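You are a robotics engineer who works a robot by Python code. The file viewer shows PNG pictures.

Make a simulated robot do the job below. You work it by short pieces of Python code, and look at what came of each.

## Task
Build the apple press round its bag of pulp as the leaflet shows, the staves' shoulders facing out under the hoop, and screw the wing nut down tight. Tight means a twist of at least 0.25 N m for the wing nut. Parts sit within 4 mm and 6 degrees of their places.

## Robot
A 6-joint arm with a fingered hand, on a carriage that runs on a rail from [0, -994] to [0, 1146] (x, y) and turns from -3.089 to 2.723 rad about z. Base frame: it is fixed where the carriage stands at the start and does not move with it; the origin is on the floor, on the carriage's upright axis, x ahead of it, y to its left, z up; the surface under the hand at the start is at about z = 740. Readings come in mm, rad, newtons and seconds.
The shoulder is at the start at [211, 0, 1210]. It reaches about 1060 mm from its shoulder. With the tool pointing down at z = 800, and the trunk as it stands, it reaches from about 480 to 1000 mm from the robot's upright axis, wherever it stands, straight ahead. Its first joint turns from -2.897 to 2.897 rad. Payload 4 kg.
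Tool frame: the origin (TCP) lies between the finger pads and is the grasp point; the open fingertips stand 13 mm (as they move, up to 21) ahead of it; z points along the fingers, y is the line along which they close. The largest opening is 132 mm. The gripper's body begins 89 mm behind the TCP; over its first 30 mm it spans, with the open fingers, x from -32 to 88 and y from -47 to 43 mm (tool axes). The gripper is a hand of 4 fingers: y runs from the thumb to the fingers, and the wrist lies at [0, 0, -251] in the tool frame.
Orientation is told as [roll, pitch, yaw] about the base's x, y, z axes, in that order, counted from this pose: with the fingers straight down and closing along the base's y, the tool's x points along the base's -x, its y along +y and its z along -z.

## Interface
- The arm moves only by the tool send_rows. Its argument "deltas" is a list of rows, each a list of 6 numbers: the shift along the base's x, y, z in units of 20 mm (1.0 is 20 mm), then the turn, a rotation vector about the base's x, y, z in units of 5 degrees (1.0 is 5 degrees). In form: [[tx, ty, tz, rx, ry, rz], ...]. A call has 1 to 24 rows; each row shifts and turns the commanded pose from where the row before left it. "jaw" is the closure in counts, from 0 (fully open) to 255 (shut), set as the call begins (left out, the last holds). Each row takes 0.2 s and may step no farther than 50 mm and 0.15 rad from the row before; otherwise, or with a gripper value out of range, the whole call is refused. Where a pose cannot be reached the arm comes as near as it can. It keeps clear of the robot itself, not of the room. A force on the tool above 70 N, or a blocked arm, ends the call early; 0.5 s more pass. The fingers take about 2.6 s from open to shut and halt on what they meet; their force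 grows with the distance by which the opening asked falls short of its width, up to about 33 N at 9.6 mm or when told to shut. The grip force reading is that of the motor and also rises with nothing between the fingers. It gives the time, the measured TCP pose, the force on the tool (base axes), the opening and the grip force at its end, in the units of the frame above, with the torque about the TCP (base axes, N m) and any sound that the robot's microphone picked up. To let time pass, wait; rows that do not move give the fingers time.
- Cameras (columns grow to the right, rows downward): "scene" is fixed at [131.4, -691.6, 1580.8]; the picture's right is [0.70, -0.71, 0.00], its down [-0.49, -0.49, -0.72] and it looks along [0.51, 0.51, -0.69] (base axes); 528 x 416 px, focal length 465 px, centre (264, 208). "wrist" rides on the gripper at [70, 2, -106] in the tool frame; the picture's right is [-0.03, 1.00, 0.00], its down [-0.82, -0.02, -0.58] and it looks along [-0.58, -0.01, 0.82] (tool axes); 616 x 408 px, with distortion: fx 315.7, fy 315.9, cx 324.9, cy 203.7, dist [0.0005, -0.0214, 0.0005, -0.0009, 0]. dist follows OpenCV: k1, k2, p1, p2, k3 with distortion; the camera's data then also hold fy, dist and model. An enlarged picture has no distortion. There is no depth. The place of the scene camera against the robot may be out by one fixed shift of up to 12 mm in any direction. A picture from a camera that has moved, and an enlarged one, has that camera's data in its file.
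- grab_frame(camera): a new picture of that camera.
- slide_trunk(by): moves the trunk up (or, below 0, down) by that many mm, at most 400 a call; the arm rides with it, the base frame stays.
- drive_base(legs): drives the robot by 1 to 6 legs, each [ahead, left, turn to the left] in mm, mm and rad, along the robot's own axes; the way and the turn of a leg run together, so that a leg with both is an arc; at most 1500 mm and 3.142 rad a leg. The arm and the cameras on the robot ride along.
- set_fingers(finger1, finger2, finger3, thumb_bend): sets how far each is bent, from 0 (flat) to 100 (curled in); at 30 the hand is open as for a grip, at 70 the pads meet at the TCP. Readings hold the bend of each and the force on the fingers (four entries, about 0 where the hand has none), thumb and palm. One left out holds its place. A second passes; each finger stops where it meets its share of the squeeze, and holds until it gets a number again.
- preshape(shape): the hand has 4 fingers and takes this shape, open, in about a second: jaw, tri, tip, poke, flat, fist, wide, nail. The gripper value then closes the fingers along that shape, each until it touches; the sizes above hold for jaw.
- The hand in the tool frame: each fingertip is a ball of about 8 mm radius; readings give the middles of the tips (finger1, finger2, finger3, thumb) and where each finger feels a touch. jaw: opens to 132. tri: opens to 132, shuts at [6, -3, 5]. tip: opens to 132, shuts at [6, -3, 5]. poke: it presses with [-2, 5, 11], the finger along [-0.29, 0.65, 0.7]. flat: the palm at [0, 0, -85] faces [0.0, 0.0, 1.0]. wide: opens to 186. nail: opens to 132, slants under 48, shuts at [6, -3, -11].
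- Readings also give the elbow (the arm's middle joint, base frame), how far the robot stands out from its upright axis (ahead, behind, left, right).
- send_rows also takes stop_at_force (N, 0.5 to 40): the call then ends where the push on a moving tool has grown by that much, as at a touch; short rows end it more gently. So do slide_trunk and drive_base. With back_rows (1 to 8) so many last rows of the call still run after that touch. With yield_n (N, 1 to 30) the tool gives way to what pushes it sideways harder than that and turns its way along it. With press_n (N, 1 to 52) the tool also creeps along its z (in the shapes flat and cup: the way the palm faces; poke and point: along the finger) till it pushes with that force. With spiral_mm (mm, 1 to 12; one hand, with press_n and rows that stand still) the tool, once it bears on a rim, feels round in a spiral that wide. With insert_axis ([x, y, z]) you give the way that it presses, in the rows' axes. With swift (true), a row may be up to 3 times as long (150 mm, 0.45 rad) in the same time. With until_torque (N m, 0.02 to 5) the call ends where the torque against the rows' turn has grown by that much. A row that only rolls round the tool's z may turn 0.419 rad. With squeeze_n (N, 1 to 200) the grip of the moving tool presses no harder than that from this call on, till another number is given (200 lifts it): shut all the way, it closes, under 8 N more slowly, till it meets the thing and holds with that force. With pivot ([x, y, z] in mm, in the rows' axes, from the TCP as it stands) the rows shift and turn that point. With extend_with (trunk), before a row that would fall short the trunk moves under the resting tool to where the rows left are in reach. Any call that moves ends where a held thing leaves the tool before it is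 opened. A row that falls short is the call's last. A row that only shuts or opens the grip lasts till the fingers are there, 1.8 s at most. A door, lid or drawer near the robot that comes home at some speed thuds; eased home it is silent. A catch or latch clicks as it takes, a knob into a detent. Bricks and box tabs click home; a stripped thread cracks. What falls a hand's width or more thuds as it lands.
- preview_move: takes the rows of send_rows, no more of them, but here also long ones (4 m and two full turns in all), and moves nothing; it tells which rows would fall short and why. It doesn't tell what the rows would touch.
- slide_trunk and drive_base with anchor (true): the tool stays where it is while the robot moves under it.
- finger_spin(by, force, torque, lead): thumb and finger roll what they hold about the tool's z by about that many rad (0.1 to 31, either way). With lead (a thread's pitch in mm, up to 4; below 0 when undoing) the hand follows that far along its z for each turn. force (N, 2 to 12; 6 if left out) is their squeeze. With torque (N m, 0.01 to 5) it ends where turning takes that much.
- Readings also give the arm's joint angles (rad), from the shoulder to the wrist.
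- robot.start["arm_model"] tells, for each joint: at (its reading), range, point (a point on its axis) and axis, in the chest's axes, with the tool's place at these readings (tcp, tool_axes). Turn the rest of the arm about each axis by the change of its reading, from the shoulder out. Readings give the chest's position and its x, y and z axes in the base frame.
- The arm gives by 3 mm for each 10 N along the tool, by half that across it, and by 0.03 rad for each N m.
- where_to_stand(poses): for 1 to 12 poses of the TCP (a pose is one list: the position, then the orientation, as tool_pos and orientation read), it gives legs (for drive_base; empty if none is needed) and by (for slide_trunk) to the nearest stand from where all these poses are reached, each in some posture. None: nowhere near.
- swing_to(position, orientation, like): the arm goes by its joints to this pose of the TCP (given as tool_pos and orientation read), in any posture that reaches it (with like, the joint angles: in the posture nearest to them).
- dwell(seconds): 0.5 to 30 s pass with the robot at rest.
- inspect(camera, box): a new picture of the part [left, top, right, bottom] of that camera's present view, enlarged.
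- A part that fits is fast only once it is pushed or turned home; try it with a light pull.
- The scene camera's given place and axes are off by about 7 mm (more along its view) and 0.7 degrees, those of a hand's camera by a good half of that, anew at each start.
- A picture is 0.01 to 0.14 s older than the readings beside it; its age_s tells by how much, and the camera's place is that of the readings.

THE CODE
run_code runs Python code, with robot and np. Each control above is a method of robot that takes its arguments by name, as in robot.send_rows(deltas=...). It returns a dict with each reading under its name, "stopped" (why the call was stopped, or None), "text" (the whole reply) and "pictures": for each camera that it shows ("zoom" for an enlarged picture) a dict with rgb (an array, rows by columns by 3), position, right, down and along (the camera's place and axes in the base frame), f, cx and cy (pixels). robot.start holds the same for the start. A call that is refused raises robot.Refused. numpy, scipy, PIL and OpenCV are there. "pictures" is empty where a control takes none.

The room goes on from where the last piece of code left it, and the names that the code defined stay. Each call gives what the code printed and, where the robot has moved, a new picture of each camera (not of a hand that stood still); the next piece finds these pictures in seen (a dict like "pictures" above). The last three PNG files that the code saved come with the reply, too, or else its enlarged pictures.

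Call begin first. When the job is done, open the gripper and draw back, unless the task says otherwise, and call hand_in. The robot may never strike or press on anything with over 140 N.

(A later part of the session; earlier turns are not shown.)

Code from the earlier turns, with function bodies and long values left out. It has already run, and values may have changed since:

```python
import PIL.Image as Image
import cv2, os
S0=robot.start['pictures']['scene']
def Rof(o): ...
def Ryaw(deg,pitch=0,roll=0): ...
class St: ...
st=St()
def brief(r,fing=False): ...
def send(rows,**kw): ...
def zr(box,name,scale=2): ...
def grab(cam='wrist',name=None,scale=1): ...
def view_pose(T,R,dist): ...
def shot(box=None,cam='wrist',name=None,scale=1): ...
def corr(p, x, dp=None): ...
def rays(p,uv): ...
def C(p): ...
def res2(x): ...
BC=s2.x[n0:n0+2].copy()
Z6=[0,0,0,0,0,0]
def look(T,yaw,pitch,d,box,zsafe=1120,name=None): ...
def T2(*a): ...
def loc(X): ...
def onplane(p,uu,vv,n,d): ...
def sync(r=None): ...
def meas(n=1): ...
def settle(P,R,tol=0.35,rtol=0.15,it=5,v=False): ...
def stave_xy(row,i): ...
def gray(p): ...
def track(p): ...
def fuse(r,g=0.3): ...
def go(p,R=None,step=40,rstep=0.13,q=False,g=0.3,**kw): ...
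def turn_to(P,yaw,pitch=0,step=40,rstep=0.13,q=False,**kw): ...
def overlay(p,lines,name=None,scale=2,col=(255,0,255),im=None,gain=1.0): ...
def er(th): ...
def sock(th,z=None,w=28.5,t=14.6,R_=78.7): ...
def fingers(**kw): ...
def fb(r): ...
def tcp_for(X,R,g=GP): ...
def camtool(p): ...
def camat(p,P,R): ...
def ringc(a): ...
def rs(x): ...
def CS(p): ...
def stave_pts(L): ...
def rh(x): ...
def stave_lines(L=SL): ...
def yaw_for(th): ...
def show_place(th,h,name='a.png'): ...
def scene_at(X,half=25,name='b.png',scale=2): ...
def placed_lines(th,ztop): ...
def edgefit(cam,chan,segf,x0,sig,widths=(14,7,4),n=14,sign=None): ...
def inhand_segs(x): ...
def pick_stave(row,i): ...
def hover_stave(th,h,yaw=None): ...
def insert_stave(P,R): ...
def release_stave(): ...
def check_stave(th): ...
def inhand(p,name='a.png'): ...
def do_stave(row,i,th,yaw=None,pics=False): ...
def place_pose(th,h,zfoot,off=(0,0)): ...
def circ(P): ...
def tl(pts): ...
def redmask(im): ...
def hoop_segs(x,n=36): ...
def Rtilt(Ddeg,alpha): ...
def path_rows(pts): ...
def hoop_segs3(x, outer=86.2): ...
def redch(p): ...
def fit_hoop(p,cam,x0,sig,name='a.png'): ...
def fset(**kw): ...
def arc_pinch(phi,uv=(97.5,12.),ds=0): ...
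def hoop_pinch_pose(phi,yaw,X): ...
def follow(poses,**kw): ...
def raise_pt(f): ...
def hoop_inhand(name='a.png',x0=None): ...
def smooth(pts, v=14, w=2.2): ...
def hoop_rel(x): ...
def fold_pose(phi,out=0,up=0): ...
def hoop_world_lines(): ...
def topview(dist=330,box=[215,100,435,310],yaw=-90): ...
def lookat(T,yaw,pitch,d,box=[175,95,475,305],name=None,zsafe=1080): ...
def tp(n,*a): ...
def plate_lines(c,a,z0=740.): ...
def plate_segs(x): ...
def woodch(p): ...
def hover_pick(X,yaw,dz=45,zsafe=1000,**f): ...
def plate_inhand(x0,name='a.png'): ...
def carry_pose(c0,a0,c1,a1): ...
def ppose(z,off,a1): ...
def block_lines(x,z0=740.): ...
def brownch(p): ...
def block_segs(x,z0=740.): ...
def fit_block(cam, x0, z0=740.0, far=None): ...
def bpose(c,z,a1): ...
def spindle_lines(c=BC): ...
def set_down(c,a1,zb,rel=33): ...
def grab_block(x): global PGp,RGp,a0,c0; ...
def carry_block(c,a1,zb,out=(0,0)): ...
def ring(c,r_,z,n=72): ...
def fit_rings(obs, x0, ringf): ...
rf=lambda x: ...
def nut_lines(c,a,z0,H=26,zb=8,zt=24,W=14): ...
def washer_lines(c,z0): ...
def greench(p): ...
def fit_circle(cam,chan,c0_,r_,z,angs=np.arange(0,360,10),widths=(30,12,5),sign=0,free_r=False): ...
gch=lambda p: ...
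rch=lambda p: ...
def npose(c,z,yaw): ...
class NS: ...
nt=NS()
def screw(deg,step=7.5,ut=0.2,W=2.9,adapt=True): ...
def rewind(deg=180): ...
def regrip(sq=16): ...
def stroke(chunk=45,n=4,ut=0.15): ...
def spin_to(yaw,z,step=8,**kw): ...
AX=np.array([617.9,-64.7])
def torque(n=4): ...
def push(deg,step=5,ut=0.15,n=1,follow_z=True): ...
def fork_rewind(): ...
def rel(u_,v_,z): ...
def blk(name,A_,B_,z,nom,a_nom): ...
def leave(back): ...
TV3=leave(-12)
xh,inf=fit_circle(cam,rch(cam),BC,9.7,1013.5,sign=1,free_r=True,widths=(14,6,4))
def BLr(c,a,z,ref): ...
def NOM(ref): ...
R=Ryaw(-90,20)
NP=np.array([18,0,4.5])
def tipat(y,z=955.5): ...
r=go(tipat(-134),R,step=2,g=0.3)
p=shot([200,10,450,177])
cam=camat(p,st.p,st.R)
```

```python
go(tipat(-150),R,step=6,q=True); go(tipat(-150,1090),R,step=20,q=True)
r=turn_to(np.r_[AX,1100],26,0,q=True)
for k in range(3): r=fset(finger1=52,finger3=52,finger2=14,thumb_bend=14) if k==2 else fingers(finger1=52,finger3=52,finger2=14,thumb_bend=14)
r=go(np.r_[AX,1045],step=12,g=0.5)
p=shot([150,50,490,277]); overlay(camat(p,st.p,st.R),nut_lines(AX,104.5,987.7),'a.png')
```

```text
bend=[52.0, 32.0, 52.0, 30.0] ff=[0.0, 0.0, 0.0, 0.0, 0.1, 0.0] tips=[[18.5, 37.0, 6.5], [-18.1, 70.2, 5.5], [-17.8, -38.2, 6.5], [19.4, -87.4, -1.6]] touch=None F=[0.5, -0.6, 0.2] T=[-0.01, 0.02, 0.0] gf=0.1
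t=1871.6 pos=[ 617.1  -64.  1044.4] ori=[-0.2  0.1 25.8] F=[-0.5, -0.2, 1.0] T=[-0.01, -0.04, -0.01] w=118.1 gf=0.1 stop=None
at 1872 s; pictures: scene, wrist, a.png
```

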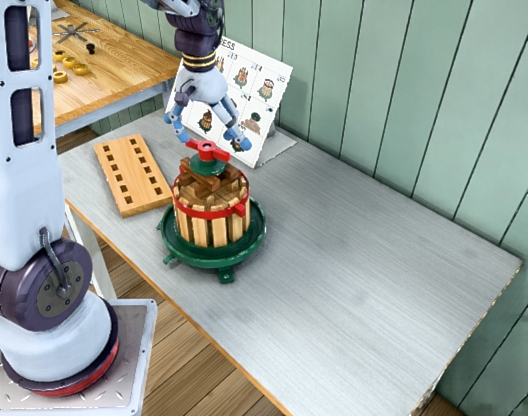

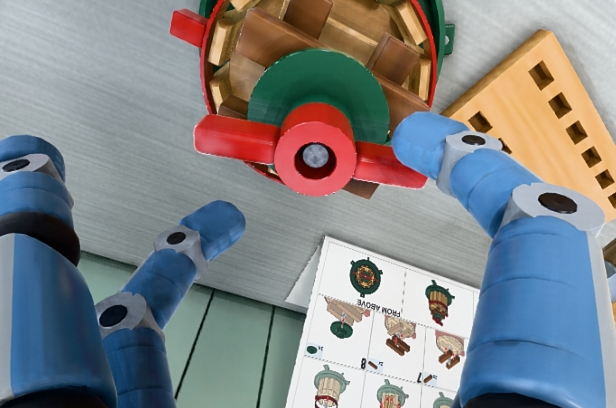

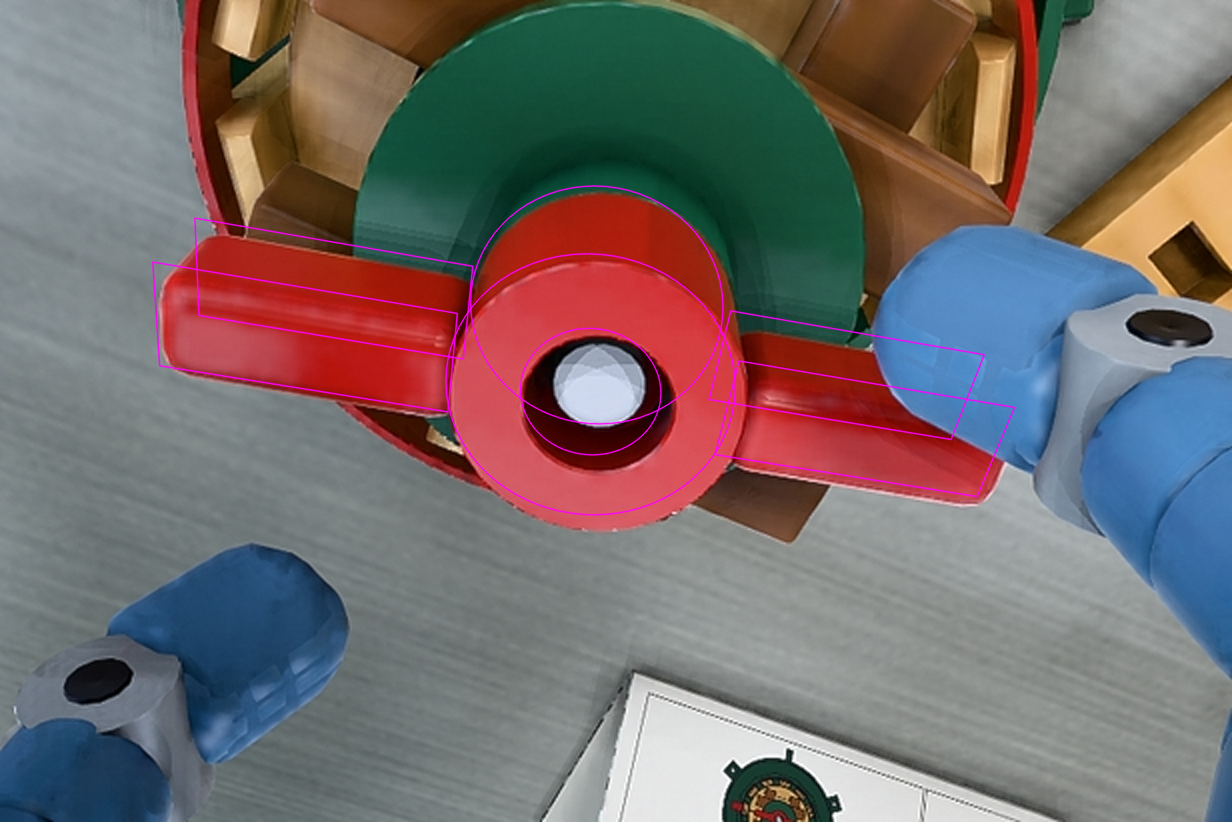

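```python
r=robot.dwell(seconds=0.5); fb(r)
r=go(np.r_[AX,nt.z+21.5],step=4,stop_at_force=3,g=0.3); assert not r['stopped']
s,T,F=push(24,step=4,ut=0.2,n=1,follow_z=False); assert not s
r=spin_to(-46,nt.z+21.5,step=4.5,until_torque=0.55); print('end',r['stopped'],np.degrees(r['orientation'][2]),r['wrist_torque'],r['ft_force'],r['finger forces'],r.get('sound'))
r1=robot.dwell(seconds=0.5); print(r1['wrist_torque'],r1['mean force'],r1['finger forces'],r1.get('touch'))
r=spin_to(st.yaw+10,nt.z+21.5,step=5); print(r['text'])
TV4=leave(2)
cam=C(TV4)
xh,inf=fit_circle(cam,rch(cam),BC,9.7,1013.2,sign=1,free_r=True,widths=(14,6,4)); print(np.round(xh,2),inf)
overlay(cam,NOM(xh[:2]),'a.png',gain=1.2)
```

```text
bend=[52.0, 10.0, 52.0, 19.0] ff=[0.0, 0.1, 0.1, 0.0, 0.1, 0.0] tips=[[17.7, 37.9, 5.9], [-18.1, 93.1, -4.2], [-17.8, -38.2, 6.5], [19.2, -94.0, -5.1]] touch=None F=[-0.2, 0.1, -0.2] T=[-0.04, 0.01, 0.01] gf=0.1
t=1874.9 pos=[ 618.6  -65.2 1008.3] ori=[-0.1  0.1 25.8] F=[0.1, 0.1, -0.7] T=[0.02, 0.03, 0.0] w=117.9 gf=0.1 stop=None
yaw=2.0 read=2.3 z=987.28 tcp=[618.9, -65.0, 1008.8] Tend=0.04 Tz=0.010 F=[ 0.6  0.4 -0.3] ff=[0.1, 0.1, 0.8] touch=[None, None, [-10.9, -47.5, -6.1], None] stop=None snd=None
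end None -45.034482697282705 [0.07, -0.05, 0.5] [0.2, 0.4, -0.6] [5.5, 0.0, 5.7, 0.1, 0.0, 0.0] None
[0.06, -0.02, 0.53] [0.14, -0.38, 0.19] [5.2, 0.0, 5.3, 0.1, 0.1, 0.0] [[11.8, 45.9, -5.8], None, [-11.7, -46.3, -5.3], None]
time: 1881.2
tool_pos: [617.4, -65.0, 1008.3]
orientation: [0.002, -0.001, -0.672]
ft_force: [1.4, 1.0, 0.0]
wrist_torque: [0.02, 0.0, 0.02]
grip_width: 118.8
grip_force: 0.1
shape: fingers
bend: [51.0, 14.0, 51.0, 17.0]
finger forces: [0.0, 0.0, 0.0, 0.0, 0.1, 0.1]
fingertips: [[17.7, 37.9, 5.9], [-17.9, 90.3, -3.4], [-17.6, -38.9, 4.6], [17.5, -94.1, -5.1]]
joint angles: [0.499, 0.25, 0.0, 2.087, 0.0, 0.801, -0.593]
elbow: [331.3, -155.1, 1491.9]
joints allow a turn about the tool's z of: [3.491, -2.269]
trunk travel left (down, up): [-406.0, 222.0]
robot x, y, heading: [-1.4, -396.8, 0.807]
stands out: [1369.0, 684.0, 1327.0, 666.0]
chest position: [194.3, -197.8, 1090.5]
chest axes: [[0.6938, 0.7202, 0.0], [-0.7202, 0.6938, 0.0], [0.0, 0.0, 1.0]]
stopped in row 2: the held thing left the tool; the commanded pose is now the measured one
[618.8 -64.5   9.5] (36, 0.06)
at 1890 s; pictures: scene, wrist, a.png
```

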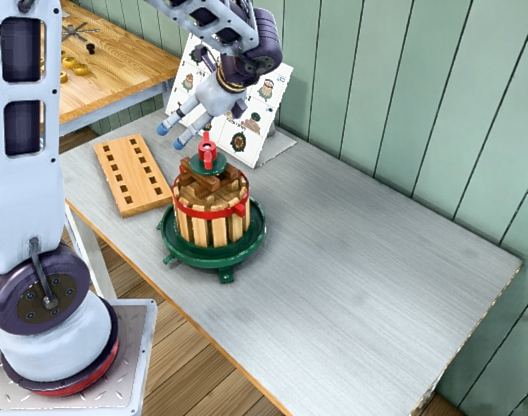

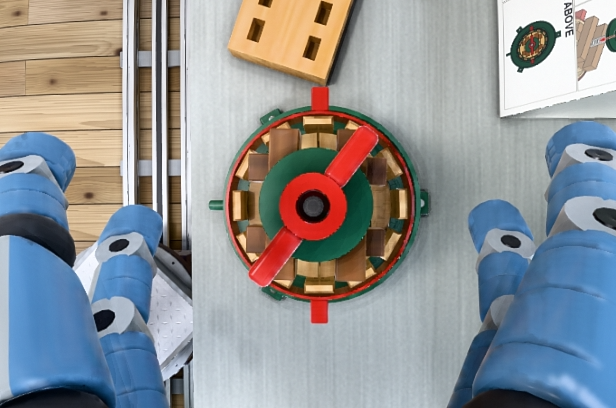

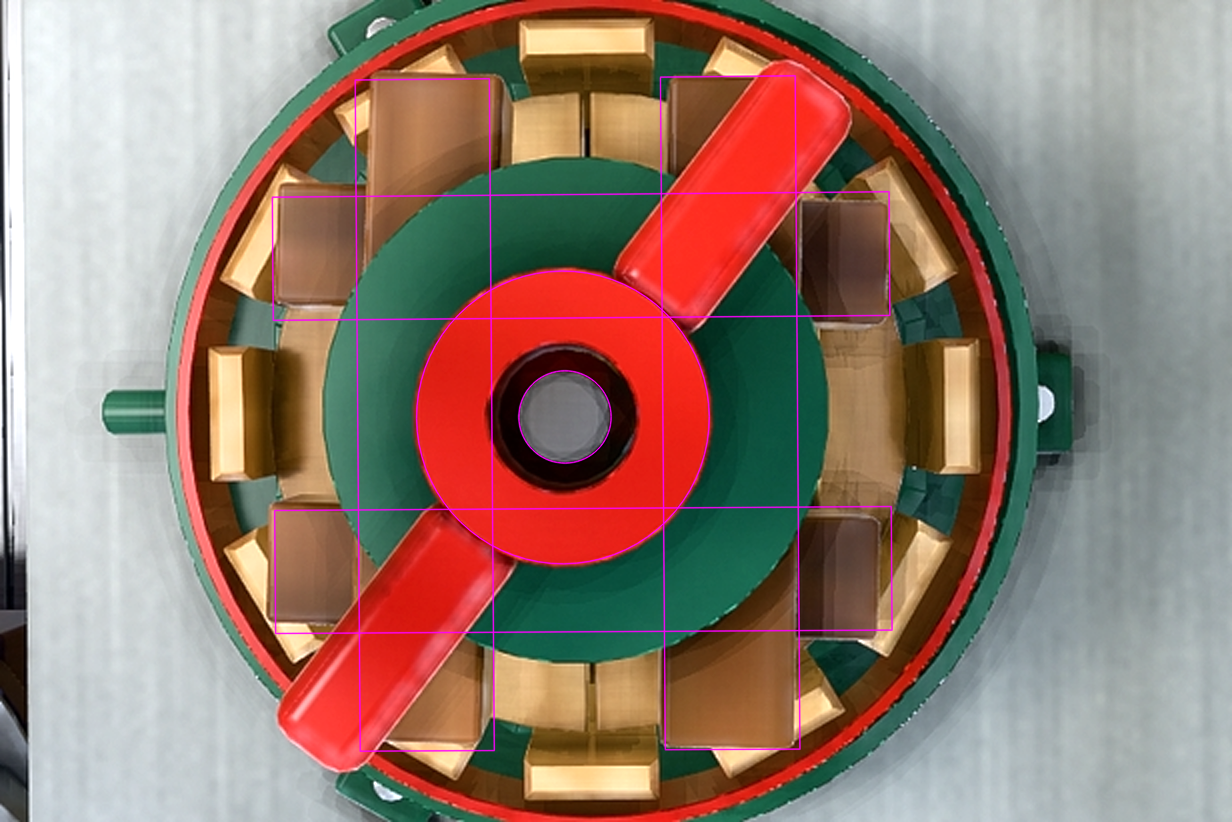

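```python
ref=xh[:2]
blk('L1',[(281,184),(277,304)],[(889,201),(887,323)],943,[0,28],0)
blk('L2',[(273,503),(269,622)],[(881,517),(877,638)],943,[0,-28],0)
blk('U2',[(371,72),(503,75)],[(353,741),(484,745)],963.5,[-25,0],90)
blk('U1',[(671,78),(803,80)],[(664,746),(796,748)],963.5,[25,0],90)
d=rel(815,75,1009)-rel(311,750,1009); print('wing',np.degrees(np.arctan2(d[1],d[0])))
r=robot.dwell(seconds=20); print(r.get('sound'))
p=shot([225,112,425,298])
dif=np.abs(p['rgb'].astype(float)-TV4['rgb'].astype(float)).mean(2)
m1=redch(p)>np.percentile(redch(p),85); m0=redch(TV4)>np.percentile(redch(TV4),85); print('changed red px',(m1^m0).sum(),m0.sum(),'mean diff',dif.mean())
go([st.p[0],st.p[1],1140],q=True)
S1=lookat([*BC,895],-180,-22,330,box=[150,80,490,320],name='a.png',zsafe=1140)
```

```text
L1 off [0.4 0.6] len 108.7 ang -2.2
L2 off [-1.5  0. ] len 108.5 ang -1.8
U2 off [0.5 1.1] len 109.7 ang -2.0
U1 off [ 0.5 -0. ] len 109.2 ang -1.0
wing 52.824880262860155
None
changed red px 1191 37973 mean diff 6.651881168304525
t=1917.1 pos=[ 791.2  -65.4 1000.6] ori=[   0.1  -22.3 -179.9] F=[0.5, 0.4, 0.1] T=[-0.04, -0.01, -0.01] w=166.3 gf=0.1 stop=None
at 1918 s; pictures: scene, wrist, a.png
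```

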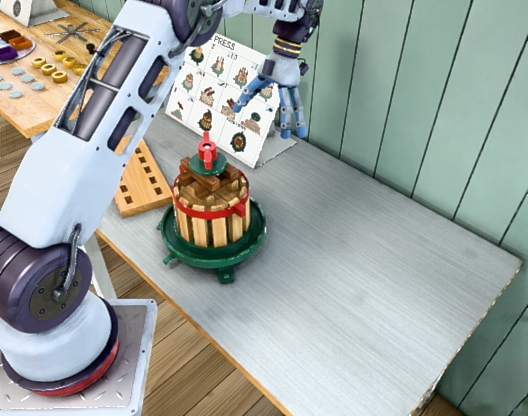

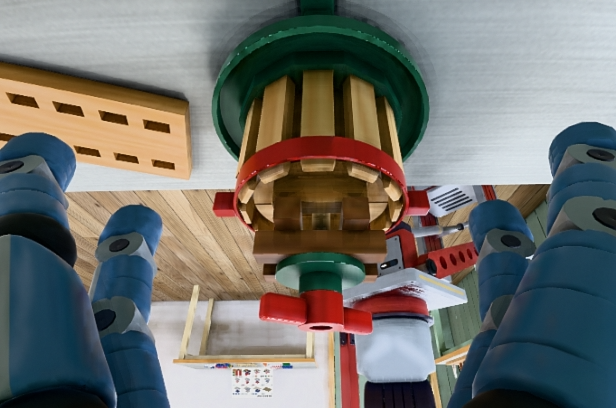

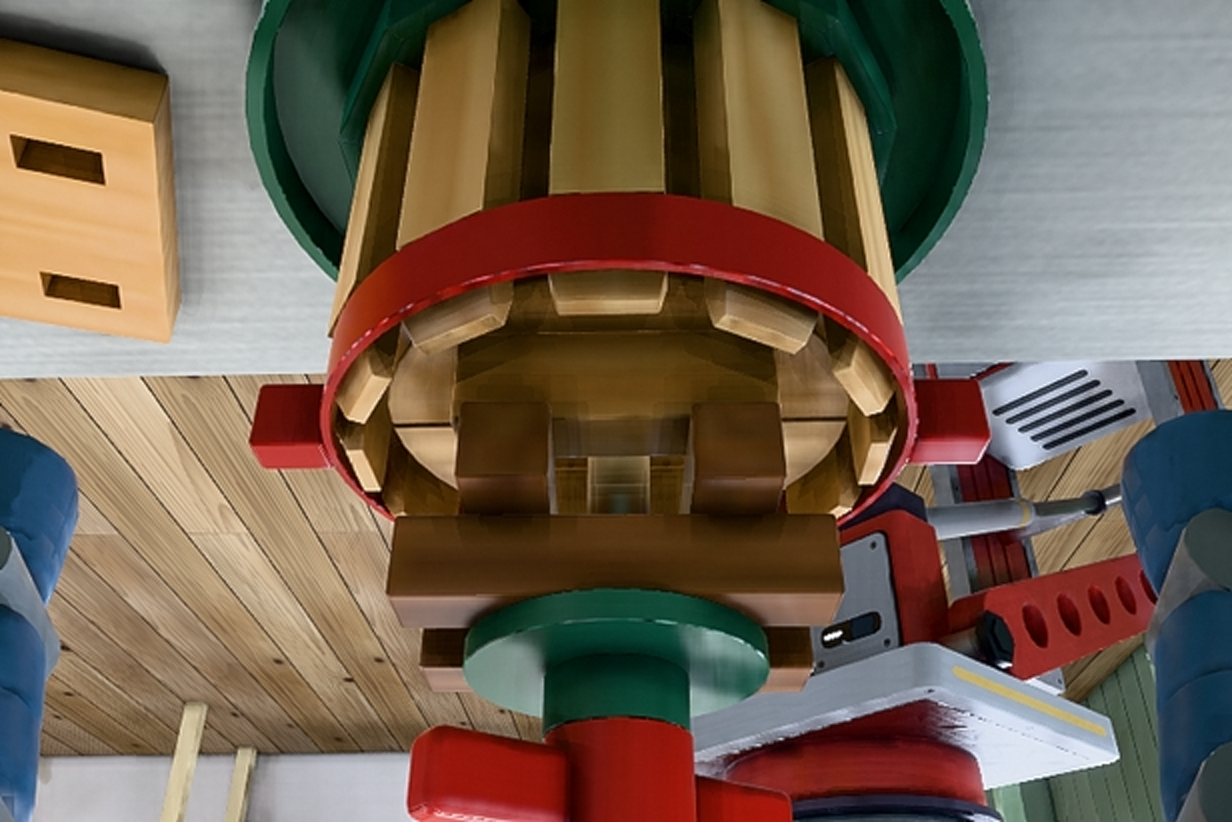

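```python
go([st.p[0],st.p[1],1140],q=True)
r=turn_to([700,-380,1120],-120,0,q=True,rstep=0.11)
r=send([Z6]*12,jaw=0); brief(r)
r=robot.dwell(seconds=2)
s=robot.grab_frame(camera='scene')['pictures']['scene']
Image.fromarray(cv2.resize(np.hstack([S0['rgb'],s['rgb']]),None,fx=1.4,fy=1.4,interpolation=cv2.INTER_CUBIC)).save('a.png')
z=robot.inspect(camera='scene',box=[125,125,325,290])['pictures']['zoom']
Image.fromarray(cv2.resize(z['rgb'],None,fx=2,fy=2,interpolation=cv2.INTER_CUBIC)).save('b.png')
```

```text
t=1923.9 pos=[ 699.4 -380.9 1119.5] ori=[  -0.1    0.  -120.3] F=[0.1, 0.0, -0.3] T=[0.0, 0.01, -0.02] w=131.2 gf=0.1 stop=None
at 1926 s; pictures: scene, wrist, a.png, b.png
```

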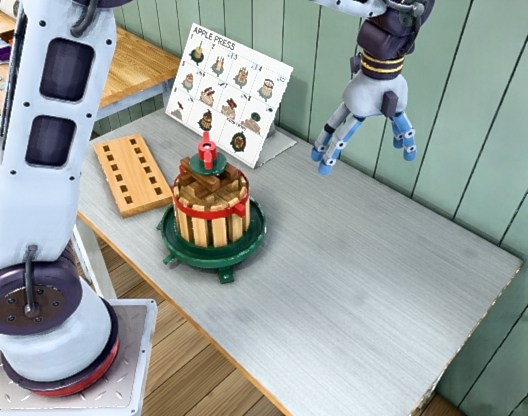

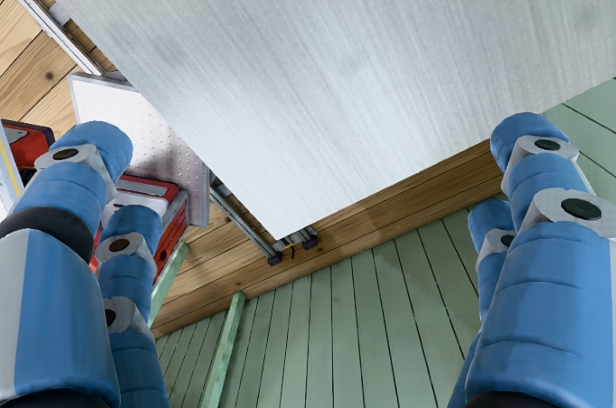

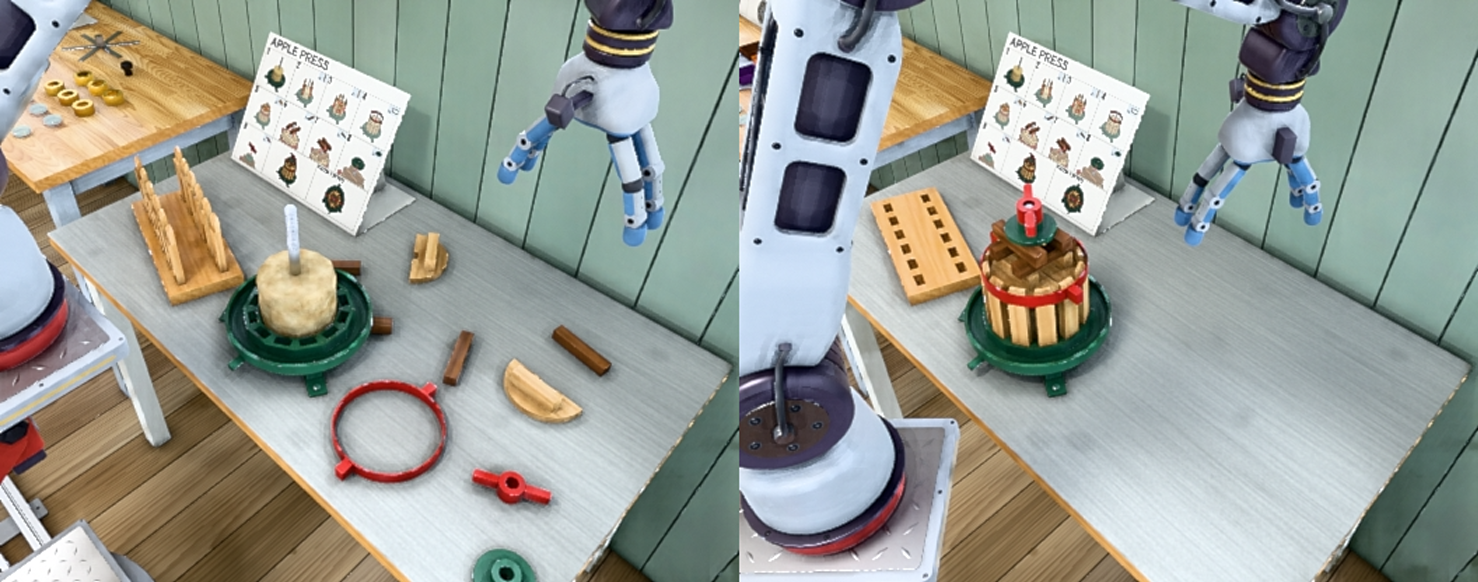

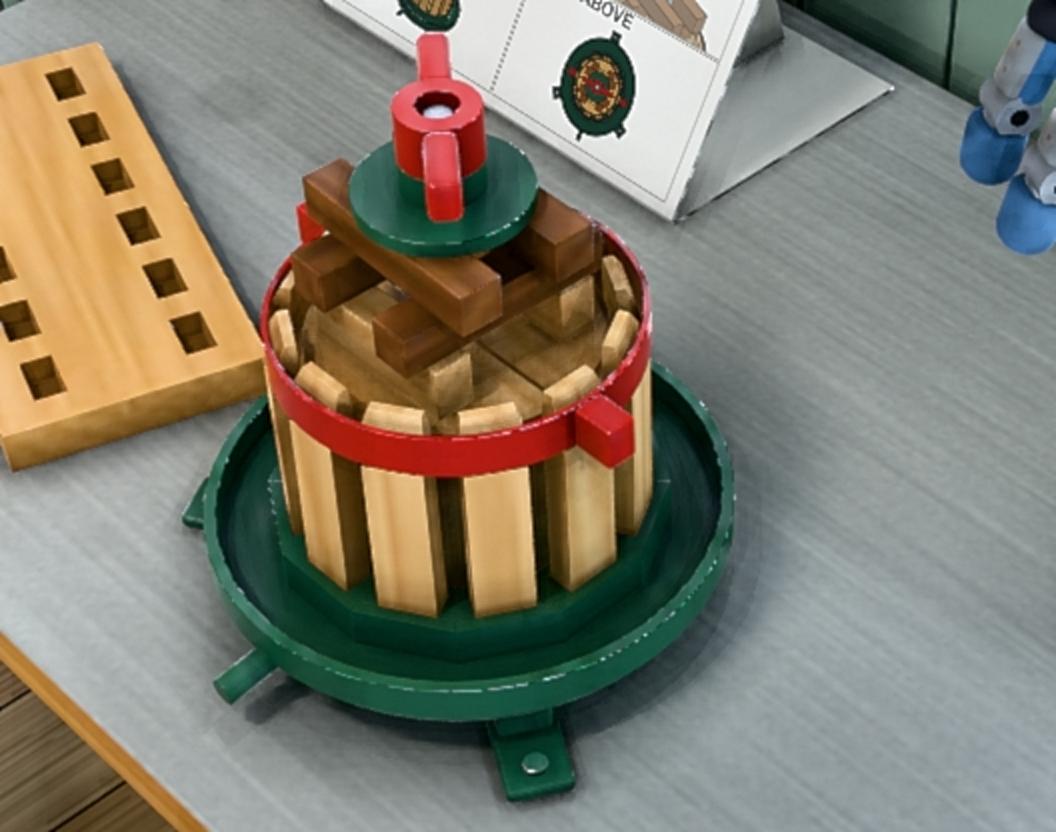

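Request:
hand_in()

```text
Handed in.
```

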